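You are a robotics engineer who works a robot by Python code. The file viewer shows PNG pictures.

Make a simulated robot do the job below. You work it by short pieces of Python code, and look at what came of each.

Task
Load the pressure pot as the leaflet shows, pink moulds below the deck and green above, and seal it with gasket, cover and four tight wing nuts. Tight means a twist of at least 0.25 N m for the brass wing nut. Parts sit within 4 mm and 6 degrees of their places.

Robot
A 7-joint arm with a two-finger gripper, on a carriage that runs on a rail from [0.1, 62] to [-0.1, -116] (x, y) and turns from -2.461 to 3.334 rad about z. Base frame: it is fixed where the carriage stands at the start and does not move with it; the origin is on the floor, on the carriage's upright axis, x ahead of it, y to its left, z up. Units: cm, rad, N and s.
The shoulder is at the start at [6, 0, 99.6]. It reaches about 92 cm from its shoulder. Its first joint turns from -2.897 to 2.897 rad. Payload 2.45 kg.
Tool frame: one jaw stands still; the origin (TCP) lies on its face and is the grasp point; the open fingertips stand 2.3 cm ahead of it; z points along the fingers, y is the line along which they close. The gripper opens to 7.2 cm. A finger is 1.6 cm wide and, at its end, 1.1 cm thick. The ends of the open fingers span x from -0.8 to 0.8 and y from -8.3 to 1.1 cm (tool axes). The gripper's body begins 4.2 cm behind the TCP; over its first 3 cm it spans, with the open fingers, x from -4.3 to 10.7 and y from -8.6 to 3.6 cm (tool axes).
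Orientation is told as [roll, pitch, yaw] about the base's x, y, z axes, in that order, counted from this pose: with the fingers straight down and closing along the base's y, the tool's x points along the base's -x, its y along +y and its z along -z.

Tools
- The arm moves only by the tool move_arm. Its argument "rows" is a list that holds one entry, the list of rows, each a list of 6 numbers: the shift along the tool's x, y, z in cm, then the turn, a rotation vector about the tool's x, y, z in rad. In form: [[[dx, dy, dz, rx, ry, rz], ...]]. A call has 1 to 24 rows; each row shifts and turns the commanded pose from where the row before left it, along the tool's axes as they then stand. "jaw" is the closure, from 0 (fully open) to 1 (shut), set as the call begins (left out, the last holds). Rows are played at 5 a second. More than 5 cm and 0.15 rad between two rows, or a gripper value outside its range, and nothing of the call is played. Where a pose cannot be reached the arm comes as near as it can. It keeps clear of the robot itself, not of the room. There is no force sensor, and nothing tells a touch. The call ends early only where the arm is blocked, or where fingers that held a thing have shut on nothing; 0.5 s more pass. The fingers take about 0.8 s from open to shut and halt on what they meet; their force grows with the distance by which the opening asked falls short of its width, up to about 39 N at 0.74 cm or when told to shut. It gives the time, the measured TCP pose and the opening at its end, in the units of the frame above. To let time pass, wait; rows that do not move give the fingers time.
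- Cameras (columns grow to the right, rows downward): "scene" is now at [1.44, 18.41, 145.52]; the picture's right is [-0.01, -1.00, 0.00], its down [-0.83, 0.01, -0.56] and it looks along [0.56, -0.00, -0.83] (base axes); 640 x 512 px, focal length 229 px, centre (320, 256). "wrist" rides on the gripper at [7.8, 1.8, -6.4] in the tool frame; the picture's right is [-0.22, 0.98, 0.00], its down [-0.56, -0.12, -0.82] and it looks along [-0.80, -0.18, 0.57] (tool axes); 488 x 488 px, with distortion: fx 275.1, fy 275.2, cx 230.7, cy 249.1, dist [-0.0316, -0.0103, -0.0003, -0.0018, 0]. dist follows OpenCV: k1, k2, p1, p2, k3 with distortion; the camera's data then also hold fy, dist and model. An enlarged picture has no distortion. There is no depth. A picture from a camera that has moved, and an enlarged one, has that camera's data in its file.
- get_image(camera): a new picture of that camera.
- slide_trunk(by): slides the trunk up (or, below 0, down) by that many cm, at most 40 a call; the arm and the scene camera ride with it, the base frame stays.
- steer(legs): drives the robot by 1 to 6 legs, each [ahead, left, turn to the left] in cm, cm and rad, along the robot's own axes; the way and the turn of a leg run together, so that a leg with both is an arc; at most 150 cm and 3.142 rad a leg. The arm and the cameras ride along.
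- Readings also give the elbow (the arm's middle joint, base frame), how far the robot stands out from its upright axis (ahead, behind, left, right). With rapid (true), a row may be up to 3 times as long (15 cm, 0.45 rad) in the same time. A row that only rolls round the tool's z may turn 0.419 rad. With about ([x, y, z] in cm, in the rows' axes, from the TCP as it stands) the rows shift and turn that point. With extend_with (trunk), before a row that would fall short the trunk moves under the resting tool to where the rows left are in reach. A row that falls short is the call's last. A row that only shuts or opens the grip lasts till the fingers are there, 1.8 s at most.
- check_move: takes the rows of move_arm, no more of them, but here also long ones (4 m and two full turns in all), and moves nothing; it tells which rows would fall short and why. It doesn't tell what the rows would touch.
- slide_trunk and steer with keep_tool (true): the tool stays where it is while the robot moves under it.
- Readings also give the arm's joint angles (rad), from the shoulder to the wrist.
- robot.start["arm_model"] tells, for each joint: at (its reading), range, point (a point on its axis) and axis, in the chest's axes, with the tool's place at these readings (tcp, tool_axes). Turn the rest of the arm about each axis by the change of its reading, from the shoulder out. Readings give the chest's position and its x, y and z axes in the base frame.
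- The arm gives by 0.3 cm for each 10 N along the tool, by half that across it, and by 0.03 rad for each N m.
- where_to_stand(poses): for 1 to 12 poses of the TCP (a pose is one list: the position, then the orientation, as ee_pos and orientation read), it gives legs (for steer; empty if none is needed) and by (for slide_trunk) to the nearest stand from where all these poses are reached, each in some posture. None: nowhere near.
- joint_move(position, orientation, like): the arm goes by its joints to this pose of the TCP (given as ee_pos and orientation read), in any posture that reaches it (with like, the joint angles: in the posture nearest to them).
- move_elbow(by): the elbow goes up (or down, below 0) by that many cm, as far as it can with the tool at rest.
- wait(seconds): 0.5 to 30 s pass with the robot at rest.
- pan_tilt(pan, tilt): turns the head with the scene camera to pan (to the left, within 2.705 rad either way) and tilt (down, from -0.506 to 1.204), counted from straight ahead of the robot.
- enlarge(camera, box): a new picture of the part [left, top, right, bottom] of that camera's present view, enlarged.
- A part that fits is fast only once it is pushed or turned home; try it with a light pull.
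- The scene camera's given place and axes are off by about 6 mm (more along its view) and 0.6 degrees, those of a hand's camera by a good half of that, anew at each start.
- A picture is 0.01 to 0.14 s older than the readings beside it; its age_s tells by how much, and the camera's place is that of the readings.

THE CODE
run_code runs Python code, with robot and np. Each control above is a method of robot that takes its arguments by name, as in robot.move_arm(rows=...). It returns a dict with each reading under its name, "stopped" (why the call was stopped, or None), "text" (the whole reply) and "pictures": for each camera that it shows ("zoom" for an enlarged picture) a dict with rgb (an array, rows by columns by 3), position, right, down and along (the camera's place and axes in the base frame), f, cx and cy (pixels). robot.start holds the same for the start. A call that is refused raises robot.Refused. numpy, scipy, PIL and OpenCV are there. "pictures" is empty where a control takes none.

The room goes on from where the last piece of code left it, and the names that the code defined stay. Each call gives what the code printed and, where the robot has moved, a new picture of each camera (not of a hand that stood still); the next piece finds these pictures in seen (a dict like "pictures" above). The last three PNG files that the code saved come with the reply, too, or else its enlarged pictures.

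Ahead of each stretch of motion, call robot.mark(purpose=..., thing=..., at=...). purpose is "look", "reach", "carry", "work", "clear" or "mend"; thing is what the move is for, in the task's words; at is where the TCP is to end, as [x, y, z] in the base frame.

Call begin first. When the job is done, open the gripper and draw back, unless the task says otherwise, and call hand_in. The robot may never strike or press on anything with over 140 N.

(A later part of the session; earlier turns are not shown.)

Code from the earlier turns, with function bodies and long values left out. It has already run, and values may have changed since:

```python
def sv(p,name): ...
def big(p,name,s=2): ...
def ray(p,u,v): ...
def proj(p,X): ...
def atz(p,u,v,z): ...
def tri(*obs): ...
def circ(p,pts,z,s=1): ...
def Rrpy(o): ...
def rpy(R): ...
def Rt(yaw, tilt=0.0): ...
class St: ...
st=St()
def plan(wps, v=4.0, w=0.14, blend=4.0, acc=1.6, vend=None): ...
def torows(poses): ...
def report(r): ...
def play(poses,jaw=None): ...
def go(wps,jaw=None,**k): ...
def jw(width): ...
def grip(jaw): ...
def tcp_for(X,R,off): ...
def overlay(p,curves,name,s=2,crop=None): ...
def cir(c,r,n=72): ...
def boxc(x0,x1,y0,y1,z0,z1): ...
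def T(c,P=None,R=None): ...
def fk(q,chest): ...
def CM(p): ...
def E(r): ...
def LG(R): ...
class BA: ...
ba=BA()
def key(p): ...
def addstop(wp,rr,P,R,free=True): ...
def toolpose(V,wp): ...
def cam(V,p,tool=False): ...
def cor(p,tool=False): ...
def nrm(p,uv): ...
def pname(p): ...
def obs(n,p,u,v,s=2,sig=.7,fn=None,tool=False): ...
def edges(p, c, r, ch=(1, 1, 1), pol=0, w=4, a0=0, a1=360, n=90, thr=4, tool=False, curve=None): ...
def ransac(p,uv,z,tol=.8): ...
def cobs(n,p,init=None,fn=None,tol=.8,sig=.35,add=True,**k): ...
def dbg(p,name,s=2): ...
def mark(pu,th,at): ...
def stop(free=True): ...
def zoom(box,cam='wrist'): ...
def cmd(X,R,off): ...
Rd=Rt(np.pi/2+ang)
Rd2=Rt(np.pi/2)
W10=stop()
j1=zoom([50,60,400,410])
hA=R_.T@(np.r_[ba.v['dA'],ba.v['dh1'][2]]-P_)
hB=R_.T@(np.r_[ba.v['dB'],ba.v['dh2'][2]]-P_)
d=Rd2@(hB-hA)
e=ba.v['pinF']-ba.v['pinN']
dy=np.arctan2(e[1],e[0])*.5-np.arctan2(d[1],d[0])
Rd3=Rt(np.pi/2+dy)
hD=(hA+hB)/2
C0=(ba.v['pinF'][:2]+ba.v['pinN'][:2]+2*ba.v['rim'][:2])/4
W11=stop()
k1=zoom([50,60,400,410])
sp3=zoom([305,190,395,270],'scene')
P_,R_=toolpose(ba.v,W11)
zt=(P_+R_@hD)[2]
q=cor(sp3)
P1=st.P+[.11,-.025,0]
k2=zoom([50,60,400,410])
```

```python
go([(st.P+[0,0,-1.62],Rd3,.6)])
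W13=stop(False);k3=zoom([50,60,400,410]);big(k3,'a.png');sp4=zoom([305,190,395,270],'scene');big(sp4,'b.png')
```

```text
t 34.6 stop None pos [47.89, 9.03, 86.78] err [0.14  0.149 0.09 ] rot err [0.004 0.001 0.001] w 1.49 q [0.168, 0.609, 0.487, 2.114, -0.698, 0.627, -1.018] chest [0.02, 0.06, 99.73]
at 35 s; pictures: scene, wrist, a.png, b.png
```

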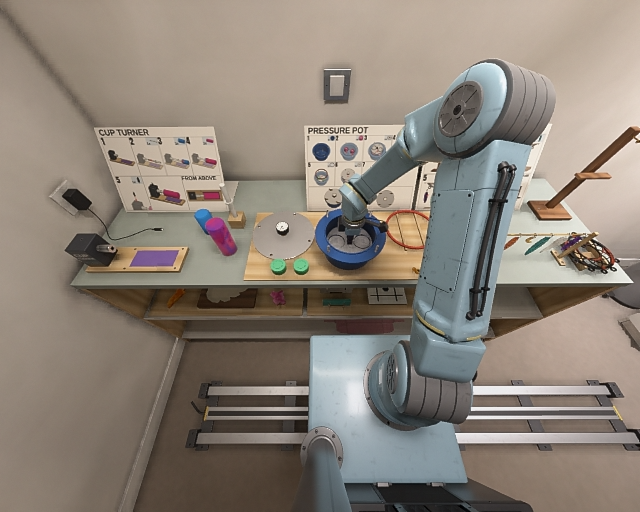

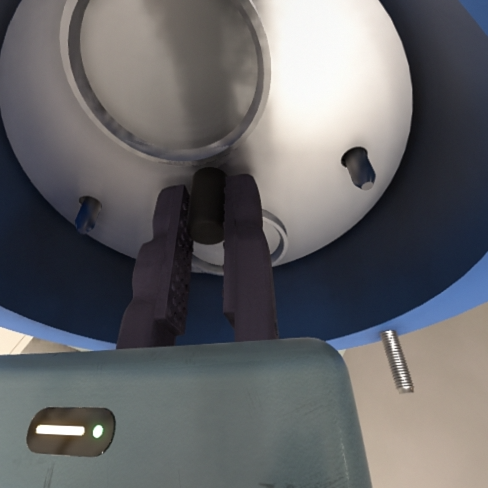

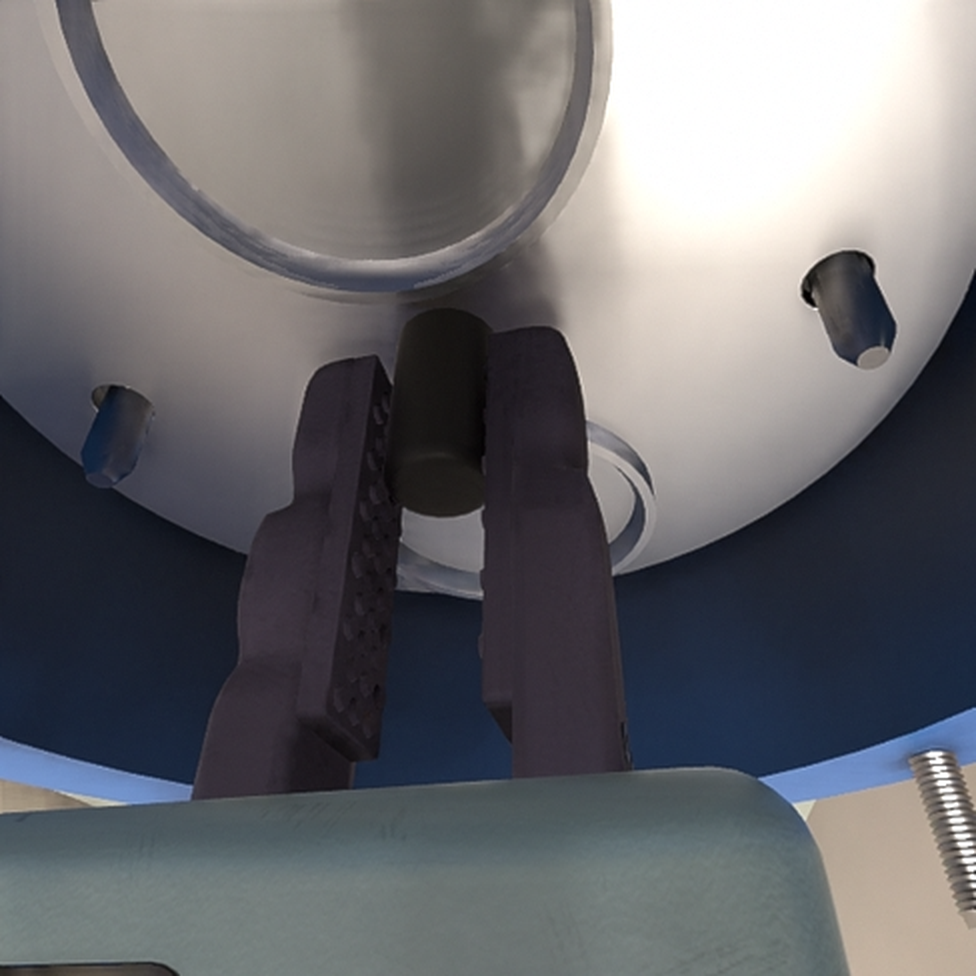

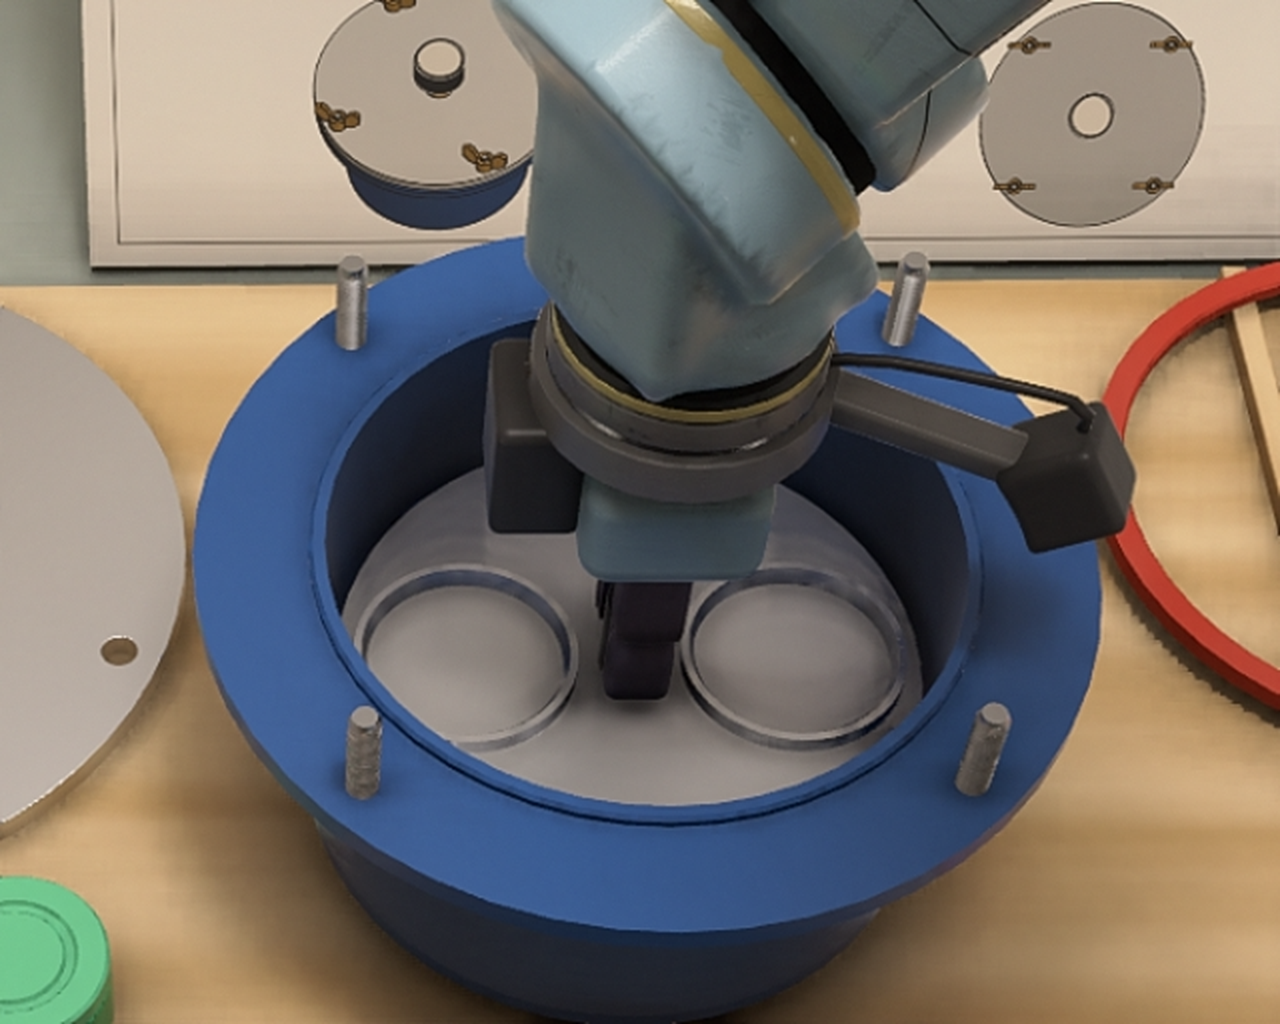

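```python
obs('pinN',k2,842,284);obs('pinF',k2,127,410);obs('pinN',k3,874,357);obs('pinF',k3,103,480);obs('stNLt',k2,952,822);ba.solve()
P_,R_=toolpose(ba.v,W13);dC=P_+R_@hD;dAx=R_@(hB-hA);print('deck',dC,dAx,P_-st.P)
Rq=Rt(1.35);Pg=cmd(np.r_[ba.v['g2'],80.2],Rq,[0,-2.58,2.3])
mark('clear','deck',st.P+[-.3,0,10]);grip(jw(3.8));P0=st.P.copy()
mark('reach','green mould',Pg)
go([(P0+[-.3,0,.6],Rd3,1),(P0+[-.3,0,10.5],Rd3),(np.r_[(Pg+Rq@[0,.4,0])[:2]+[0,.5],P0[2]+10.5],Rq),(Pg+Rq@[0,.4,0]+[0,0,5],Rq)],blend=3)
W14=stop();l1=zoom([60,0,340,280]);big(l1,'a.png');sp5=zoom([265,190,395,290],'scene');big(sp5,'b.png')
cobs('g2',l1,fn=lambda V:np.r_[V['g2'],V['mr']],ch=(-.3,1,0),pol=-1,w=8);ba.solve();ba.show('g2','d0')
```

```text
large residuals {'T8': 2.9, 'T11': 2.1, 'T13': 2.9}
deck [48.609  8.831 83.73 ] [11.609  0.018 -0.037] [ 0.087 -0.075  0.078]
t 35.4 stop None pos [47.86, 9.03, 86.74] err [0.11  0.149 0.05 ] rot err [0.004 0.004 0.   ] w 3.8 q [0.168, 0.611, 0.485, 2.114, -0.698, 0.627, -1.018] chest [0.02, 0.04, 99.72]
t 38.4 stop None pos [37.77, 25.77, 87.47] err [ 0.007  0.16  -0.052] rot err [-0.002  0.004  0.001] w 3.8 q [-0.305, 0.564, 0.478, 2.171, -0.665, 0.606, -0.335] chest [0.06, 0.05, 99.72]
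g2 l1 81 / 87 [40.786 24.971] 2.494
large residuals {'T8': 2.8, 'T11': 2.1, 'T13': 3.0}
g2 [40.775 24.897] +- [0.025 0.023]
d0 [ 0.085 -0.03  -0.028  0.001 -0.     0.001] +- [0.024 0.024 0.027 0.001 0.001 0.001]
at 38 s; pictures: scene, wrist, a.png, b.png
```

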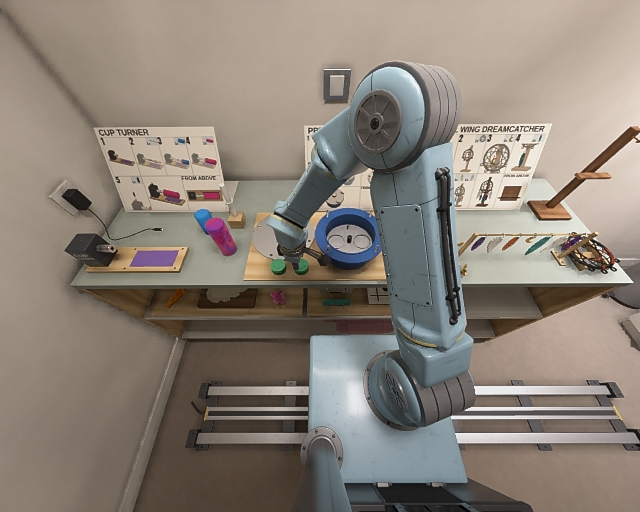

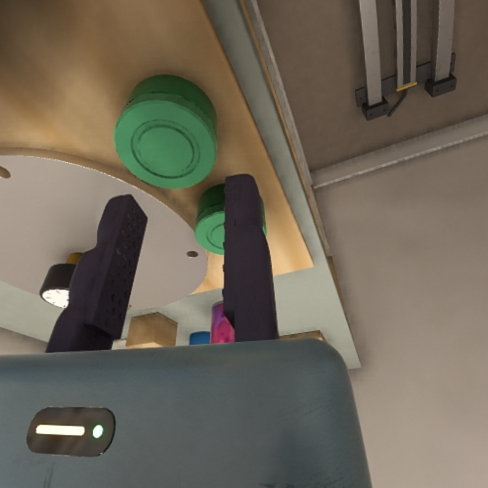

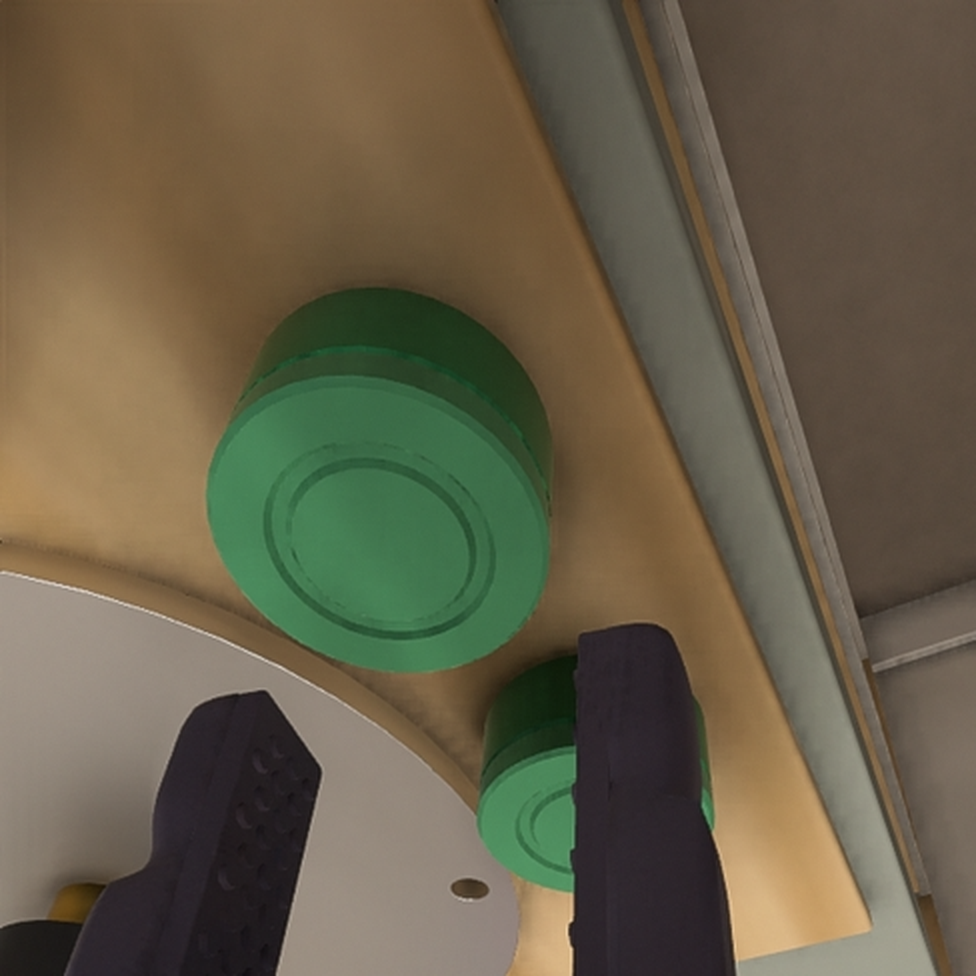

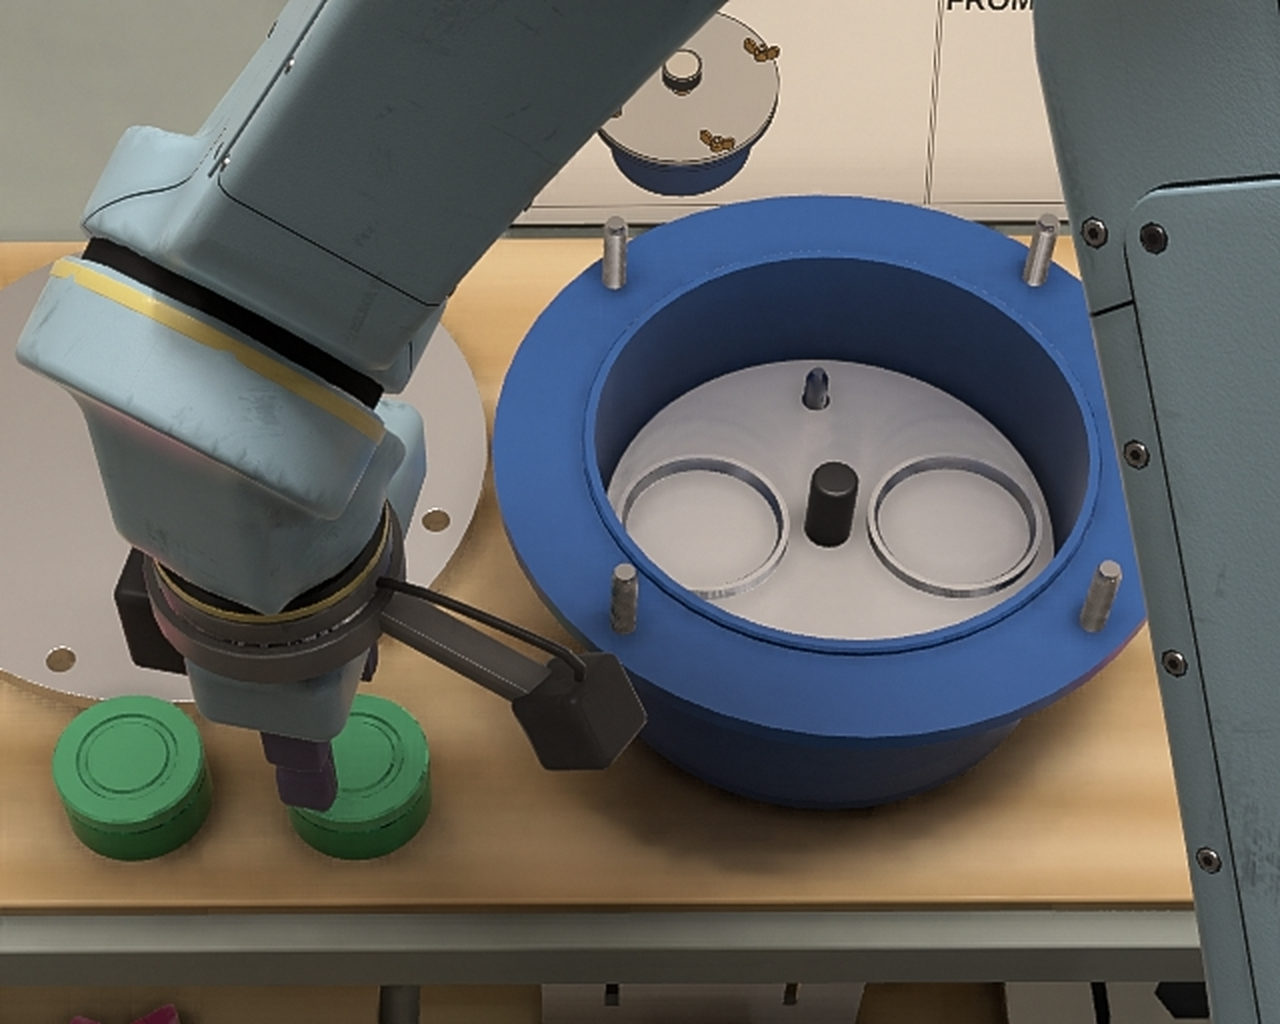

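```python
l2=zoom([0,200,150,350]);big(l2,'c.png')
obs('ch3',l1,469.5,888.5)
rc,_=cobs('rimx',sp5,fn=lambda V:V['rim'],pol=0,w=2,a0=-80,a1=80,thr=2,add=False)
DR={}
for s_ in (1,-1): DR[s_]=cobs('drx%d'%s_,sp5,fn=lambda V:np.r_[dC[:2]+[0,4.3*s_],84.15,2.74],pol=1,w=3,thr=1.5,add=False)[0]
ba.solve()
Pg=cmd(np.r_[ba.v['g2'],80.25],Rq,[0,-2.58,2.3])
mark('reach','green mould',Pg)
go([(Pg+Rq@[0,.35,0]+[0,0,.8],Rq,1.1),(Pg,Rq,1.)],jaw=jw(6.1))
grip(1)
W15=stop();m1=zoom([70,100,290,325])
ba.var('gh2',ba.v['g2']+(Rq@[0,.14,0])[:2]);cobs('gh2',m1,fn=lambda V:np.r_[V['gh2'],V['mr']],ch=(-.3,1,0),pol=-1,w=10);ba.solve()
P_,R_=toolpose(ba.v,W15);hg=R_.T@(np.r_[ba.v['gh2'],79.0]-P_);print(hg);dbg(m1,'a.png')
assert 4.6<st.last['width']<5.1 and np.linalg.norm(hg-[0,-2.44,3.55])<.25
tg=np.array([48.56,4.55,83.66]);assert np.linalg.norm(tg[:2]-DR[-1])<.2
Pp=cmd(tg,Rd2,hg);mark('carry','green mould',Pp)
go([(st.P+[0,0,15.5],Rq),(Pp+[0,.2,10.8],Rd2),(Pp+[0,0,2.5],Rd2,3),(Pp+[0,0,.8],Rd2,1.)],blend=3)
W16=stop();m2=zoom([50,60,400,410]);big(m2,'a.png');sp6=zoom([305,190,395,270],'scene');big(sp6,'b.png')
```

```text
rimx sp5 90 / 90 [48.514  8.898] 7.979
drx1 sp5 73 / 74 [48.624 13.139] 2.75
drx-1 sp5 90 / 90 [48.607  4.531] 2.747
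large residuals {'T8': 2.8, 'T11': 2.1, 'T13': 3.0}
t 39.9 stop None pos [38.2, 25.55, 82.62] err [0.024 0.057 0.042] rot err [-0.002  0.004  0.001] w 6.09 q [-0.377, 0.665, 0.372, 2.182, -0.724, 0.463, -0.225] chest [0.05, 0.03, 99.72]
t 40.9 stop None pos [38.23, 25.6, 82.63] err [0.054 0.107 0.052] rot err [-0.002 -0.004  0.002] w 4.79 q [-0.386, 0.661, 0.361, 2.183, -0.728, 0.457, -0.215] chest [0.05, 0.04, 99.72]
gh2 m1 22 / 44 [40.651 25.306] 2.53
large residuals {'T8': 2.8, 'T11': 2.1, 'T13': 3.0}
[-0.094 -2.34   3.533]
t 44.4 stop None pos [46.11, 4.47, 87.82] err [-0.03  -0.015 -0.196] rot err [0.001 0.004 0.005] w 4.79 q [0.271, 0.543, 0.482, 2.189, -0.656, 0.6, -1.131] chest [0.1, -0.04, 99.61]
at 44 s; pictures: scene, wrist, c.png, a.png, b.png
```

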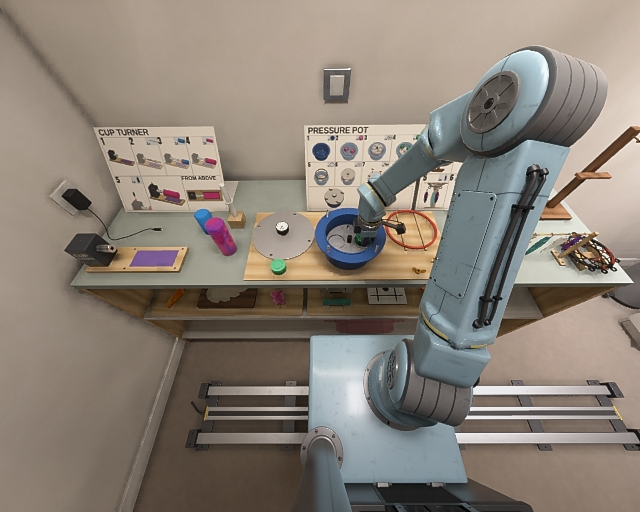

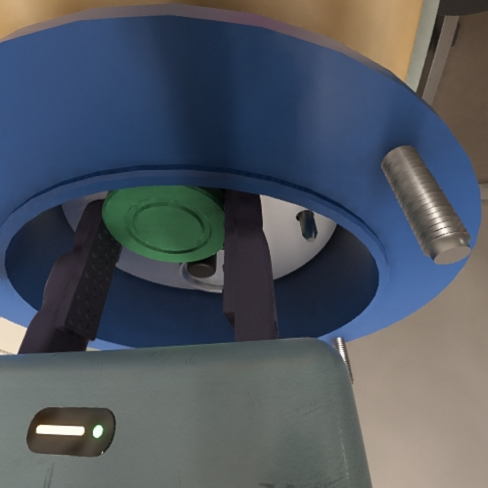

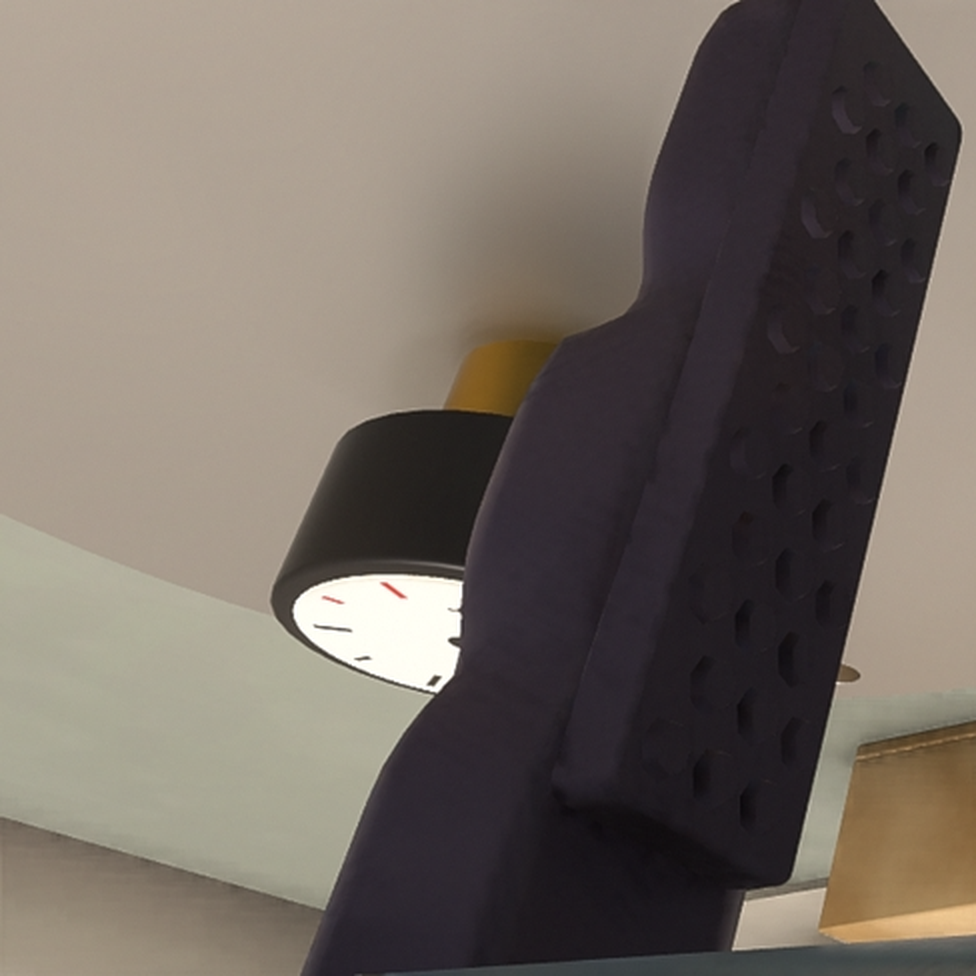

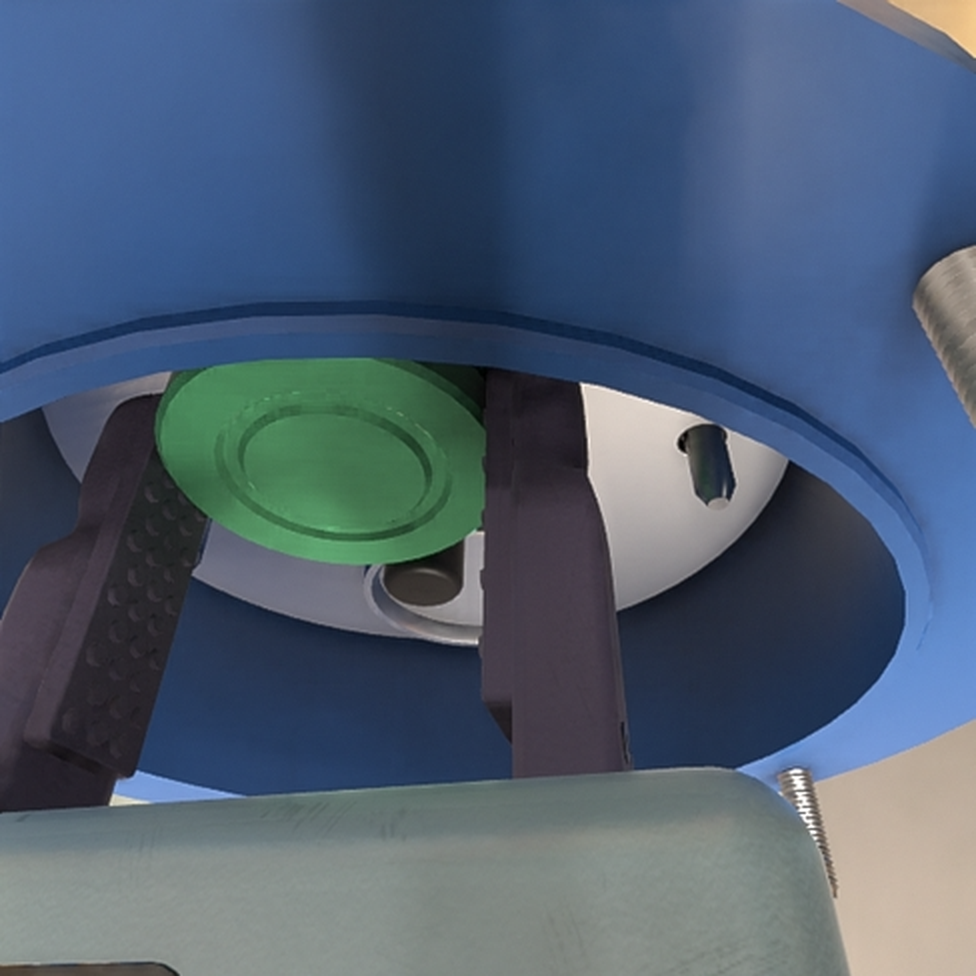

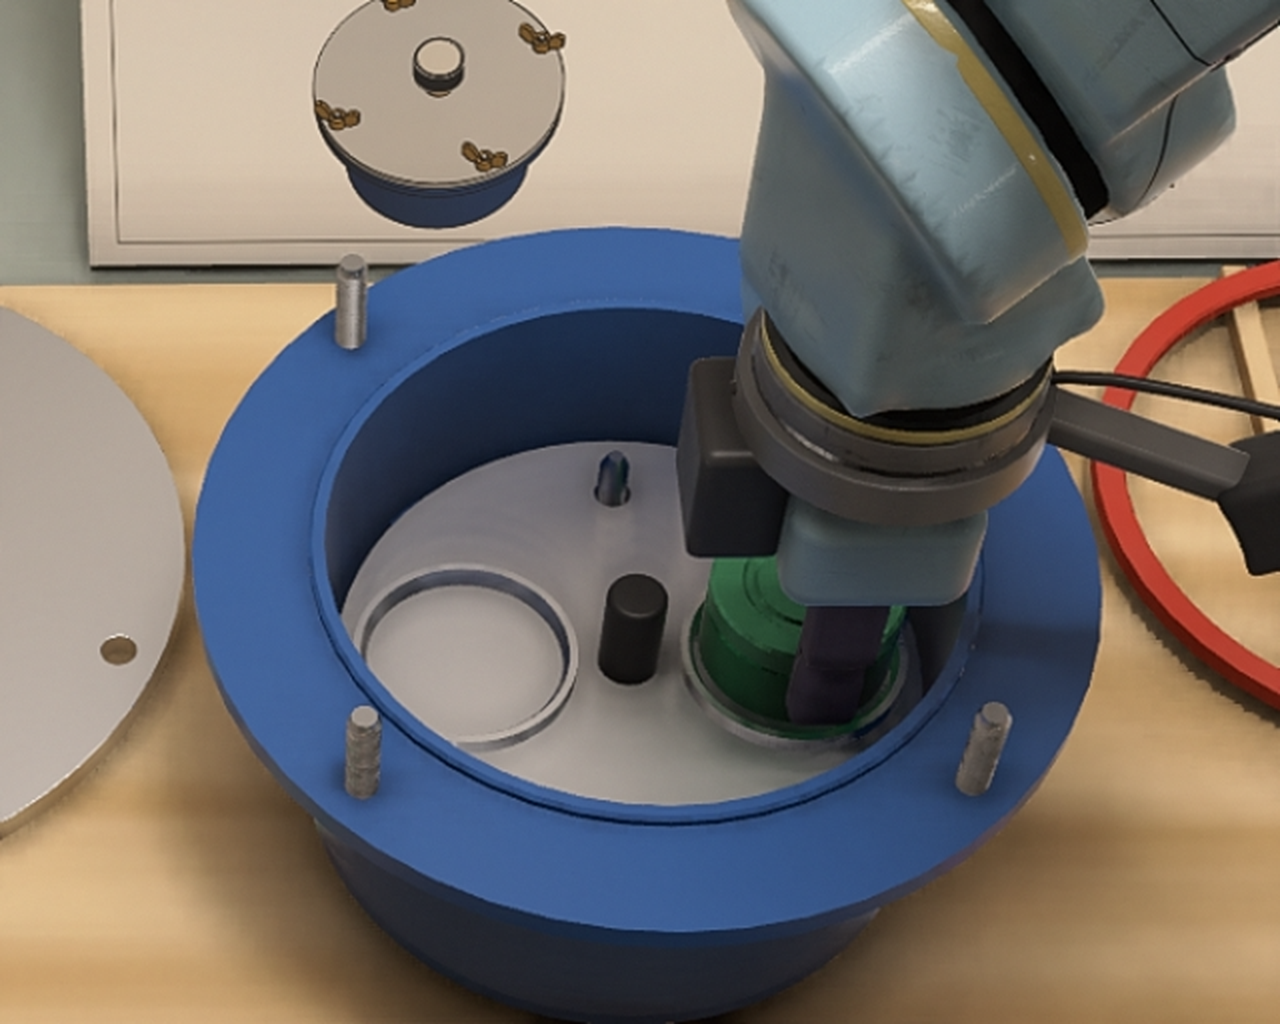

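```python
m3=zoom([350,130,488,280])
obs('pinN',m2,720,504);obs('stNRt',W16,452.5,254.5,1,sig=1);cobs('rim',m2,pol=0,w=4,thr=2,a0=-60,a1=200)
ba.terms.pop('gh2@m1');ba.solve()
P_,R_=toolpose(ba.v,W16);print(P_-st.P,P_+R_@hg)
Xc=P_+R_@hg
for it in range(2):
    c_,r_=cobs('gx',m2,fn=lambda V:np.r_[Xc[:2],Xc[2]+V['mr'][0]-79,2.48],ch=(-.5,1,-.5),pol=-1,w=10,add=False);Xc[:2]=c_
print(atz(cor(m2),422/2,586/2,86.4),DR)
P_,R_=toolpose(ba.v,W15);print(P_-st.log[-2][0])
dbg(m2,'a.png');dbg(m1,'b.png');big(m3,'c.png')
```

```text
rim m2 30 / 41 [48.408  8.775] 7.828
large residuals {'T8': 2.9, 'T11': 2.1, 'T13': 3.0, 'T14': 2.1}
[-0.024 -0.048 -0.127] [48.445  4.543 84.349]
gx m2 43 / 67 [48.437  4.552] 2.516
gx m2 43 / 68 [48.436  4.551] 2.516
[48.603  8.895 86.4  ] {1: array([48.624, 13.139]), -1: array([48.607,  4.531])}
[ 0.039 -0.027  0.031]
at 44 s; pictures: a.png, b.png, c.png
```

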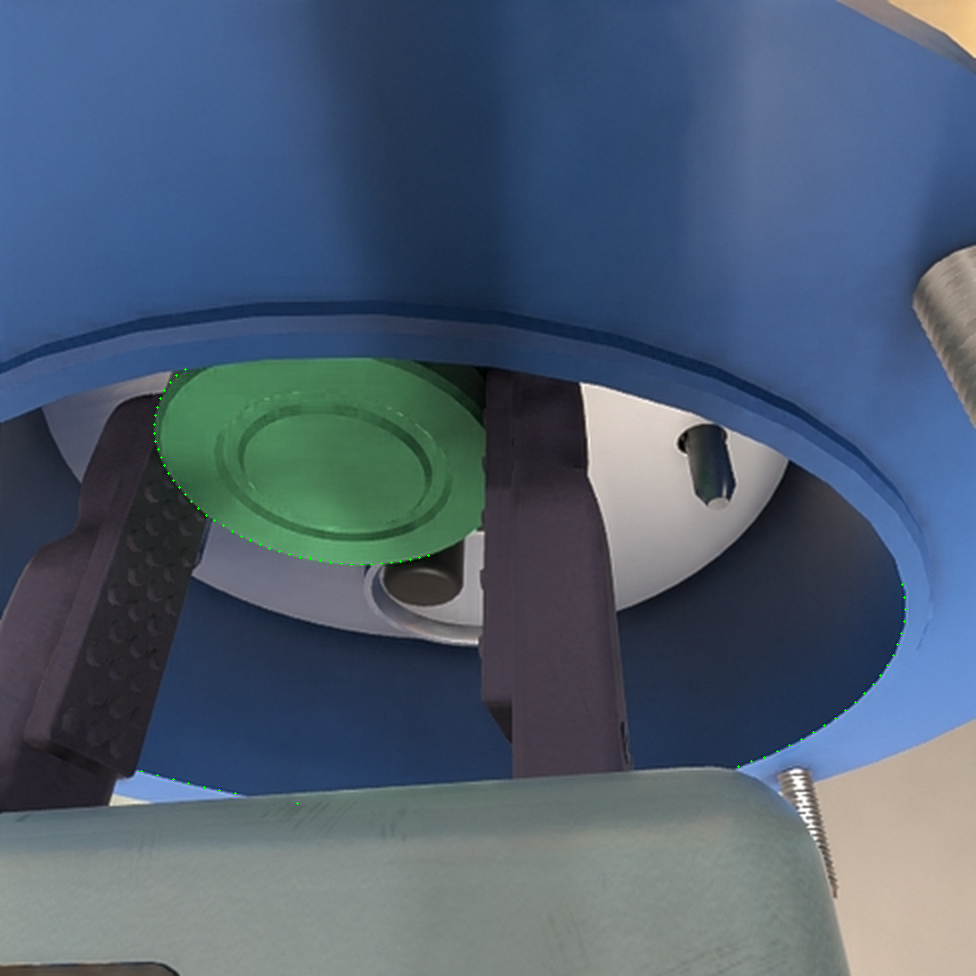

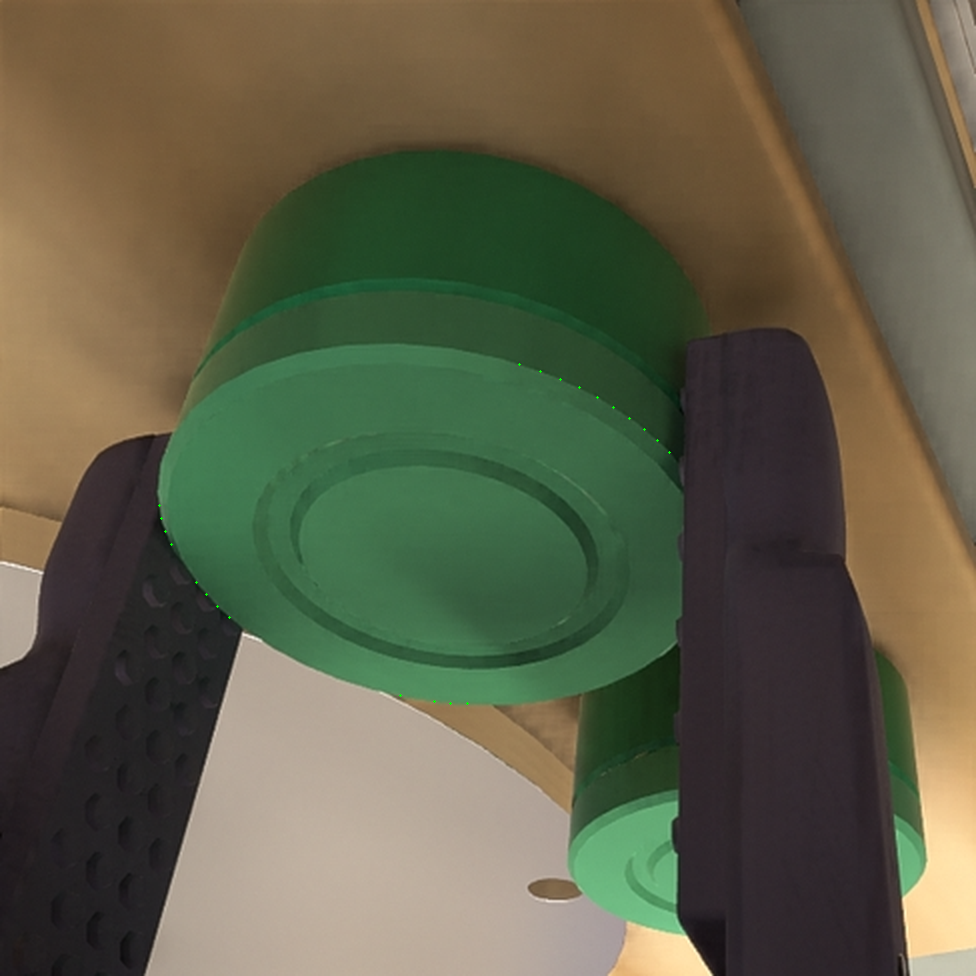

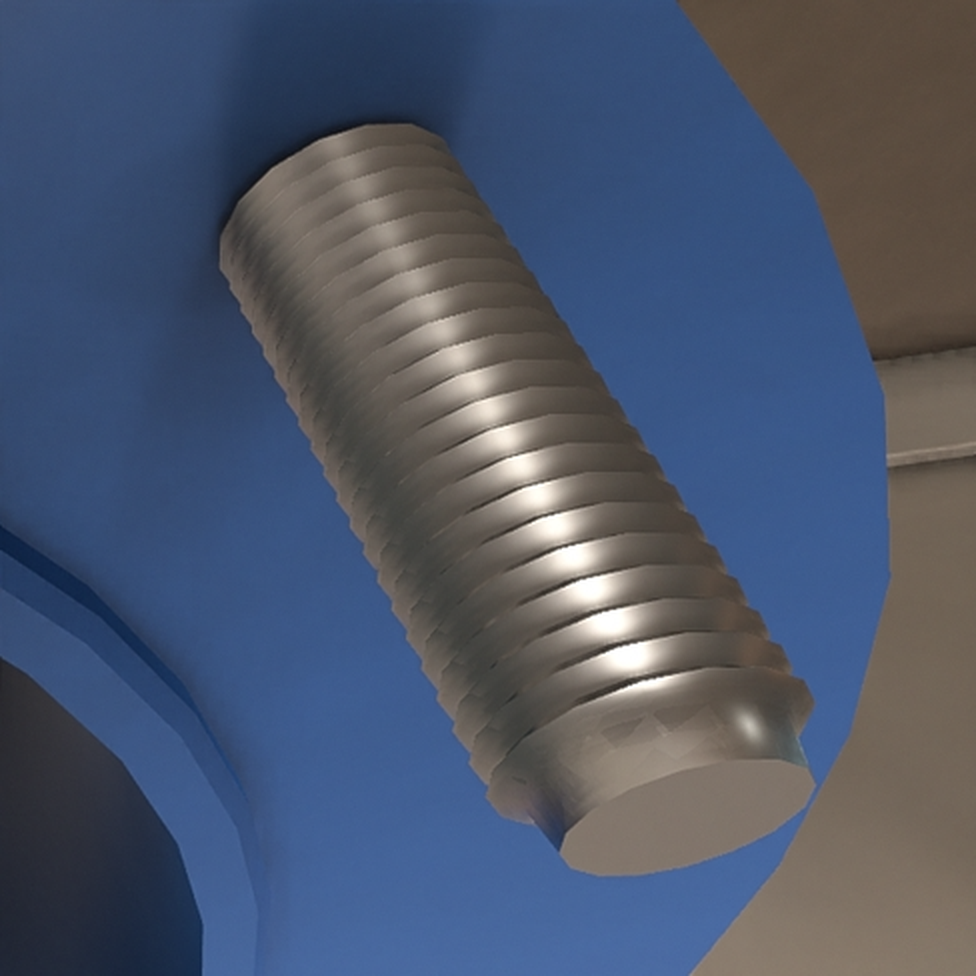

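```python
ba.terms.pop('stNRt@W16');obs('stNRt',m3,688,820);obs('ch3',m1,555,889);ba.solve()
go([(st.P+[.14,0,-.15],Rd2,.4),(st.P+[.14,0,-.68],Rd2,.5)],blend=.1)
Pg=cmd(np.r_[ba.v['g1'],80.25],Rd2,[0,-2.58,2.3])
mark('clear','green mould',st.P+[-.3,0,10]);grip(jw(5.9));P0=st.P.copy()
mark('reach','green mould',Pg)
go([(P0+[-.35,0,.6],Rd2,1),(P0+[-.35,0,10.5],Rd2),(np.r_[(Pg+Rd2@[0,.35,0])[:2],P0[2]+10.5],Rd2),(Pg+Rd2@[0,.35,0]+[0,0,2.5],Rd2),(Pg+Rd2@[0,.3,0]+[0,0,.7],Rd2,1.2),(Pg,Rd2,1)],blend=3)
grip(1)
W17=stop();n1=zoom([70,100,290,325]);sp7=zoom([305,190,395,270],'scene');big(sp7,'b.png')
c_=ba.v['g1']+(Rd2@[0,.14,0])[:2]
for it in range(2): c_,r_=cobs('gx',n1,fn=lambda V:np.r_[c_,V['mr']],ch=(-.5,1,-.5),pol=-1,w=10,add=False,thr=2)
P_,R_=toolpose(ba.v,W17);hg=R_.T@(np.r_[c_,79.0]-P_);print(hg);dbg(n1,'a.png')
```

```text
large residuals {'T8': 2.9, 'T11': 2.1, 'T13': 3.0, 'T14': 2.2}
t 45.1 stop None pos [46.38, 4.47, 87.55] err [ 0.1   -0.015  0.214] rot err [ 0.003 -0.007  0.002] w 4.79 q [0.26, 0.552, 0.469, 2.19, -0.665, 0.578, -1.114] chest [-0.11, -0.02, 99.53]
t 46.0 stop None pos [46.3, 4.54, 87.2] err [ 0.02   0.055 -0.136] rot err [0.001 0.004 0.004] w 5.87 q [0.26, 0.56, 0.469, 2.185, -0.665, 0.586, -1.119] chest [-0.08, -0.02, 99.51]
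t 50.0 stop None pos [38.06, 32.44, 82.6] err [-0.084  0.009  0.016] rot err [0.001 0.002 0.004] w 5.87 q [-0.442, 0.744, 0.466, 2.023, -0.803, 0.607, -0.354] chest [-0.07, -0.02, 99.52]
t 51.0 stop None pos [38.07, 32.44, 82.62] err [-0.074  0.009  0.036] rot err [0.001 0.002 0.004] w 4.86 q [-0.442, 0.744, 0.466, 2.023, -0.803, 0.607, -0.354] chest [-0.07, -0.02, 99.52]
gx n1 40 / 69 [40.595 32.611] 2.472
gx n1 41 / 67 [40.52  32.559] 2.554
[-0.106 -2.458  3.615]
at 51 s; pictures: scene, wrist, b.png, a.png
```

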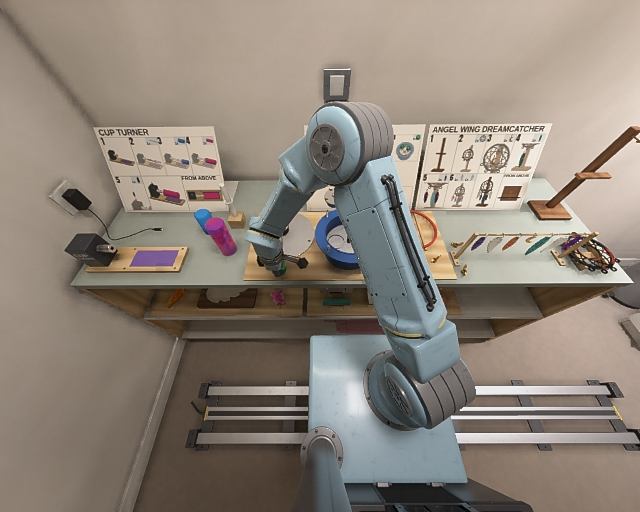

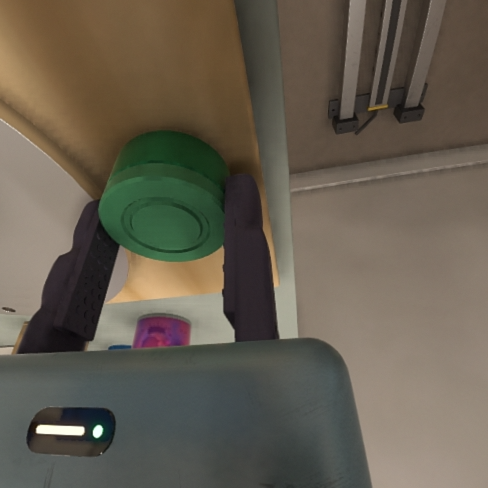

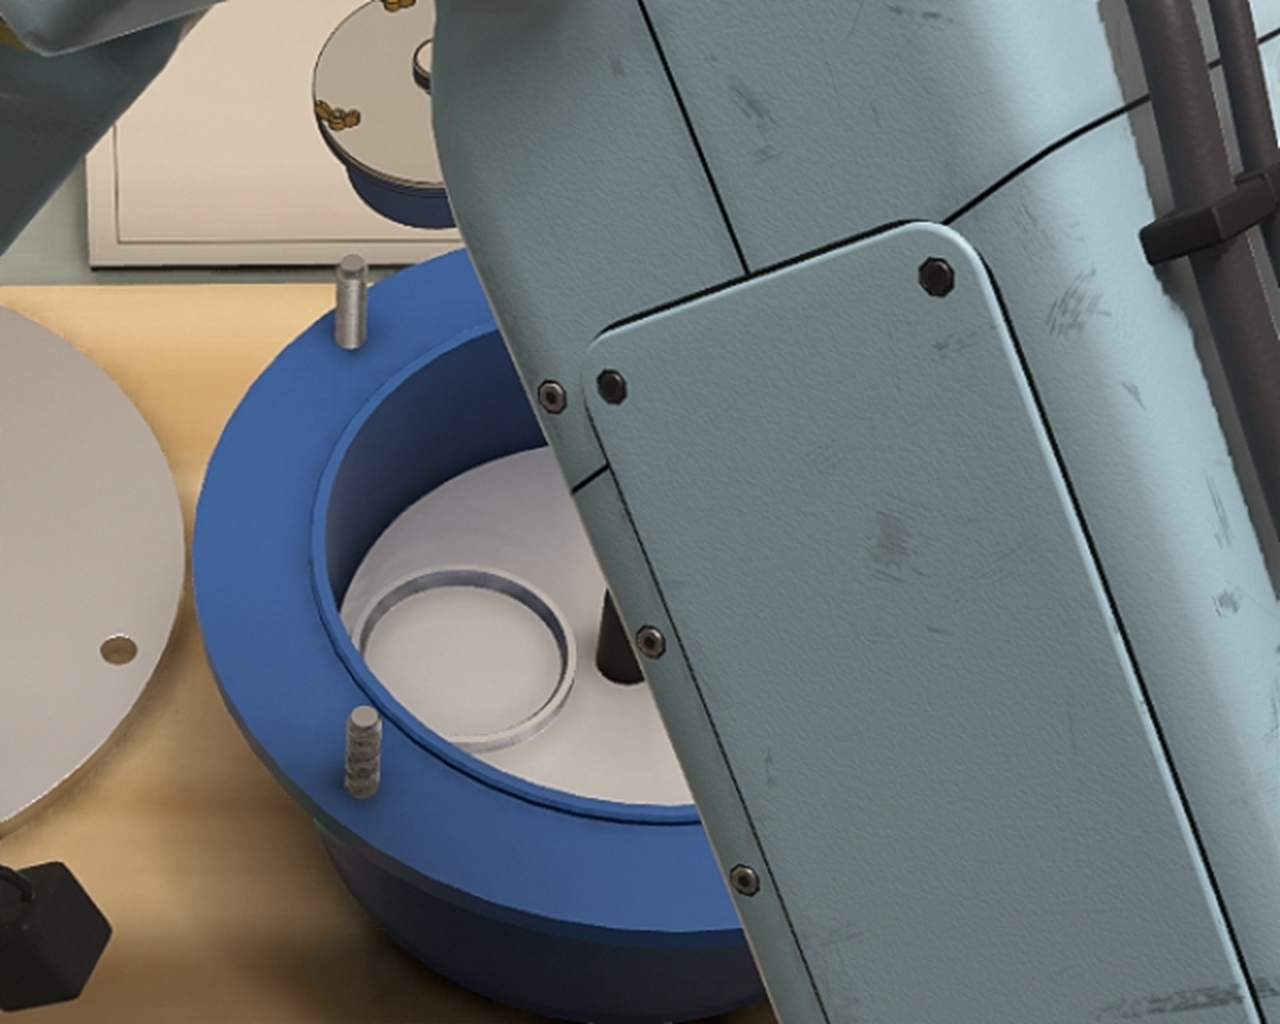

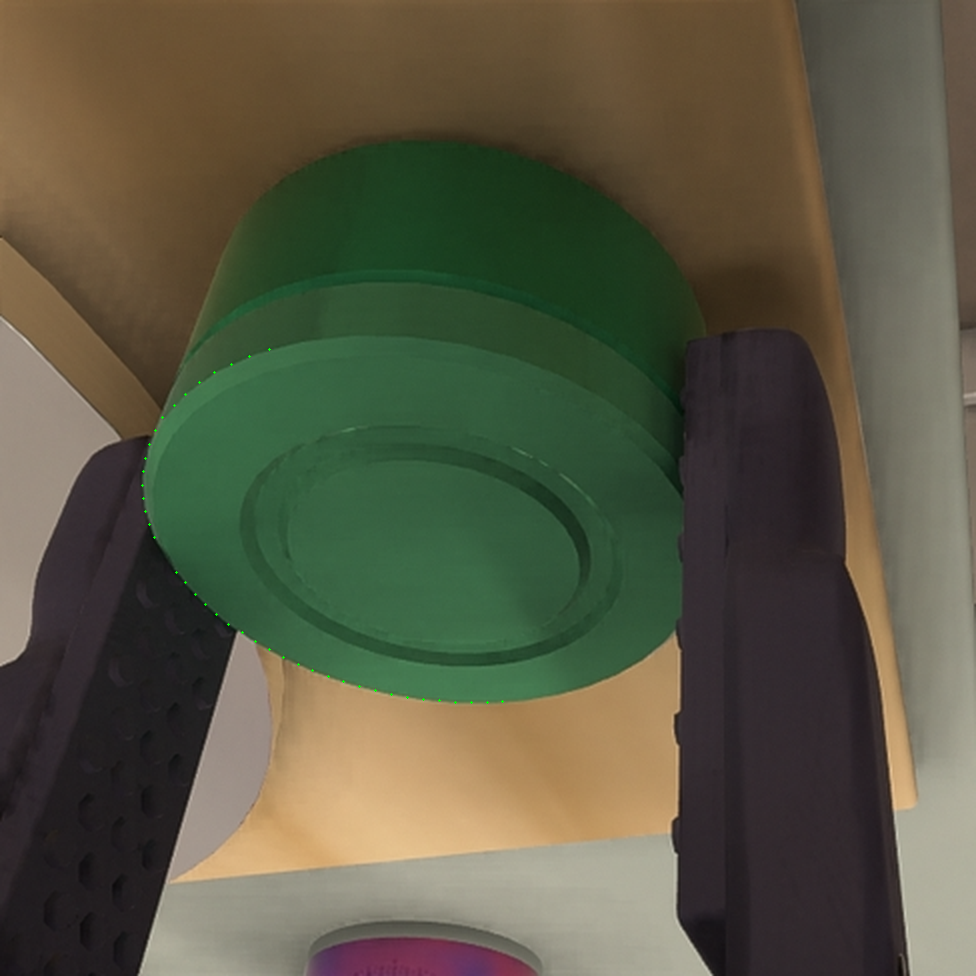

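```python
rc,_=cobs('rimx',sp7,fn=lambda V:V['rim'],pol=0,w=2,a0=20,a1=180,thr=2,add=False)
cL=cobs('drx',sp7,fn=lambda V:np.r_[48.55,13.17,84.15,2.74],pol=1,w=3,thr=1.5,add=False)[0]
cL=cL-rc+ba.v['rim'][:2];print(cL)
hg=np.array([-.07,-2.43,3.6])
Pp=cmd(np.r_[cL,83.7],Rd2,hg)+[.06,0,0];Pp[2]=87.57;mark('carry','green mould',Pp)
go([(st.P+[0,0,15.5],Rd2),(Pp+[0,0,10.5],Rd2),(Pp+[0,0,2.5],Rd2,3),(Pp+[0,0,.8],Rd2,1.)],blend=3)
W18=stop();n2=zoom([50,60,400,410]);big(n2,'a.png');sp8=zoom([305,190,395,270],'scene');big(sp8,'b.png')
```

```text
rimx sp7 84 / 85 [48.525  8.888] 7.995
drx sp7 73 / 77 [48.618 13.182] 2.752
[48.607 13.182]
t 54.6 stop None pos [46.34, 13.28, 88.3] err [ 0.175  0.139 -0.07 ] rot err [0.001 0.004 0.004] w 4.86 q [0.091, 0.578, 0.527, 2.117, -0.695, 0.668, -0.934] chest [-0.06, -0.02, 99.52]
at 55 s; pictures: scene, wrist, a.png, b.png
```

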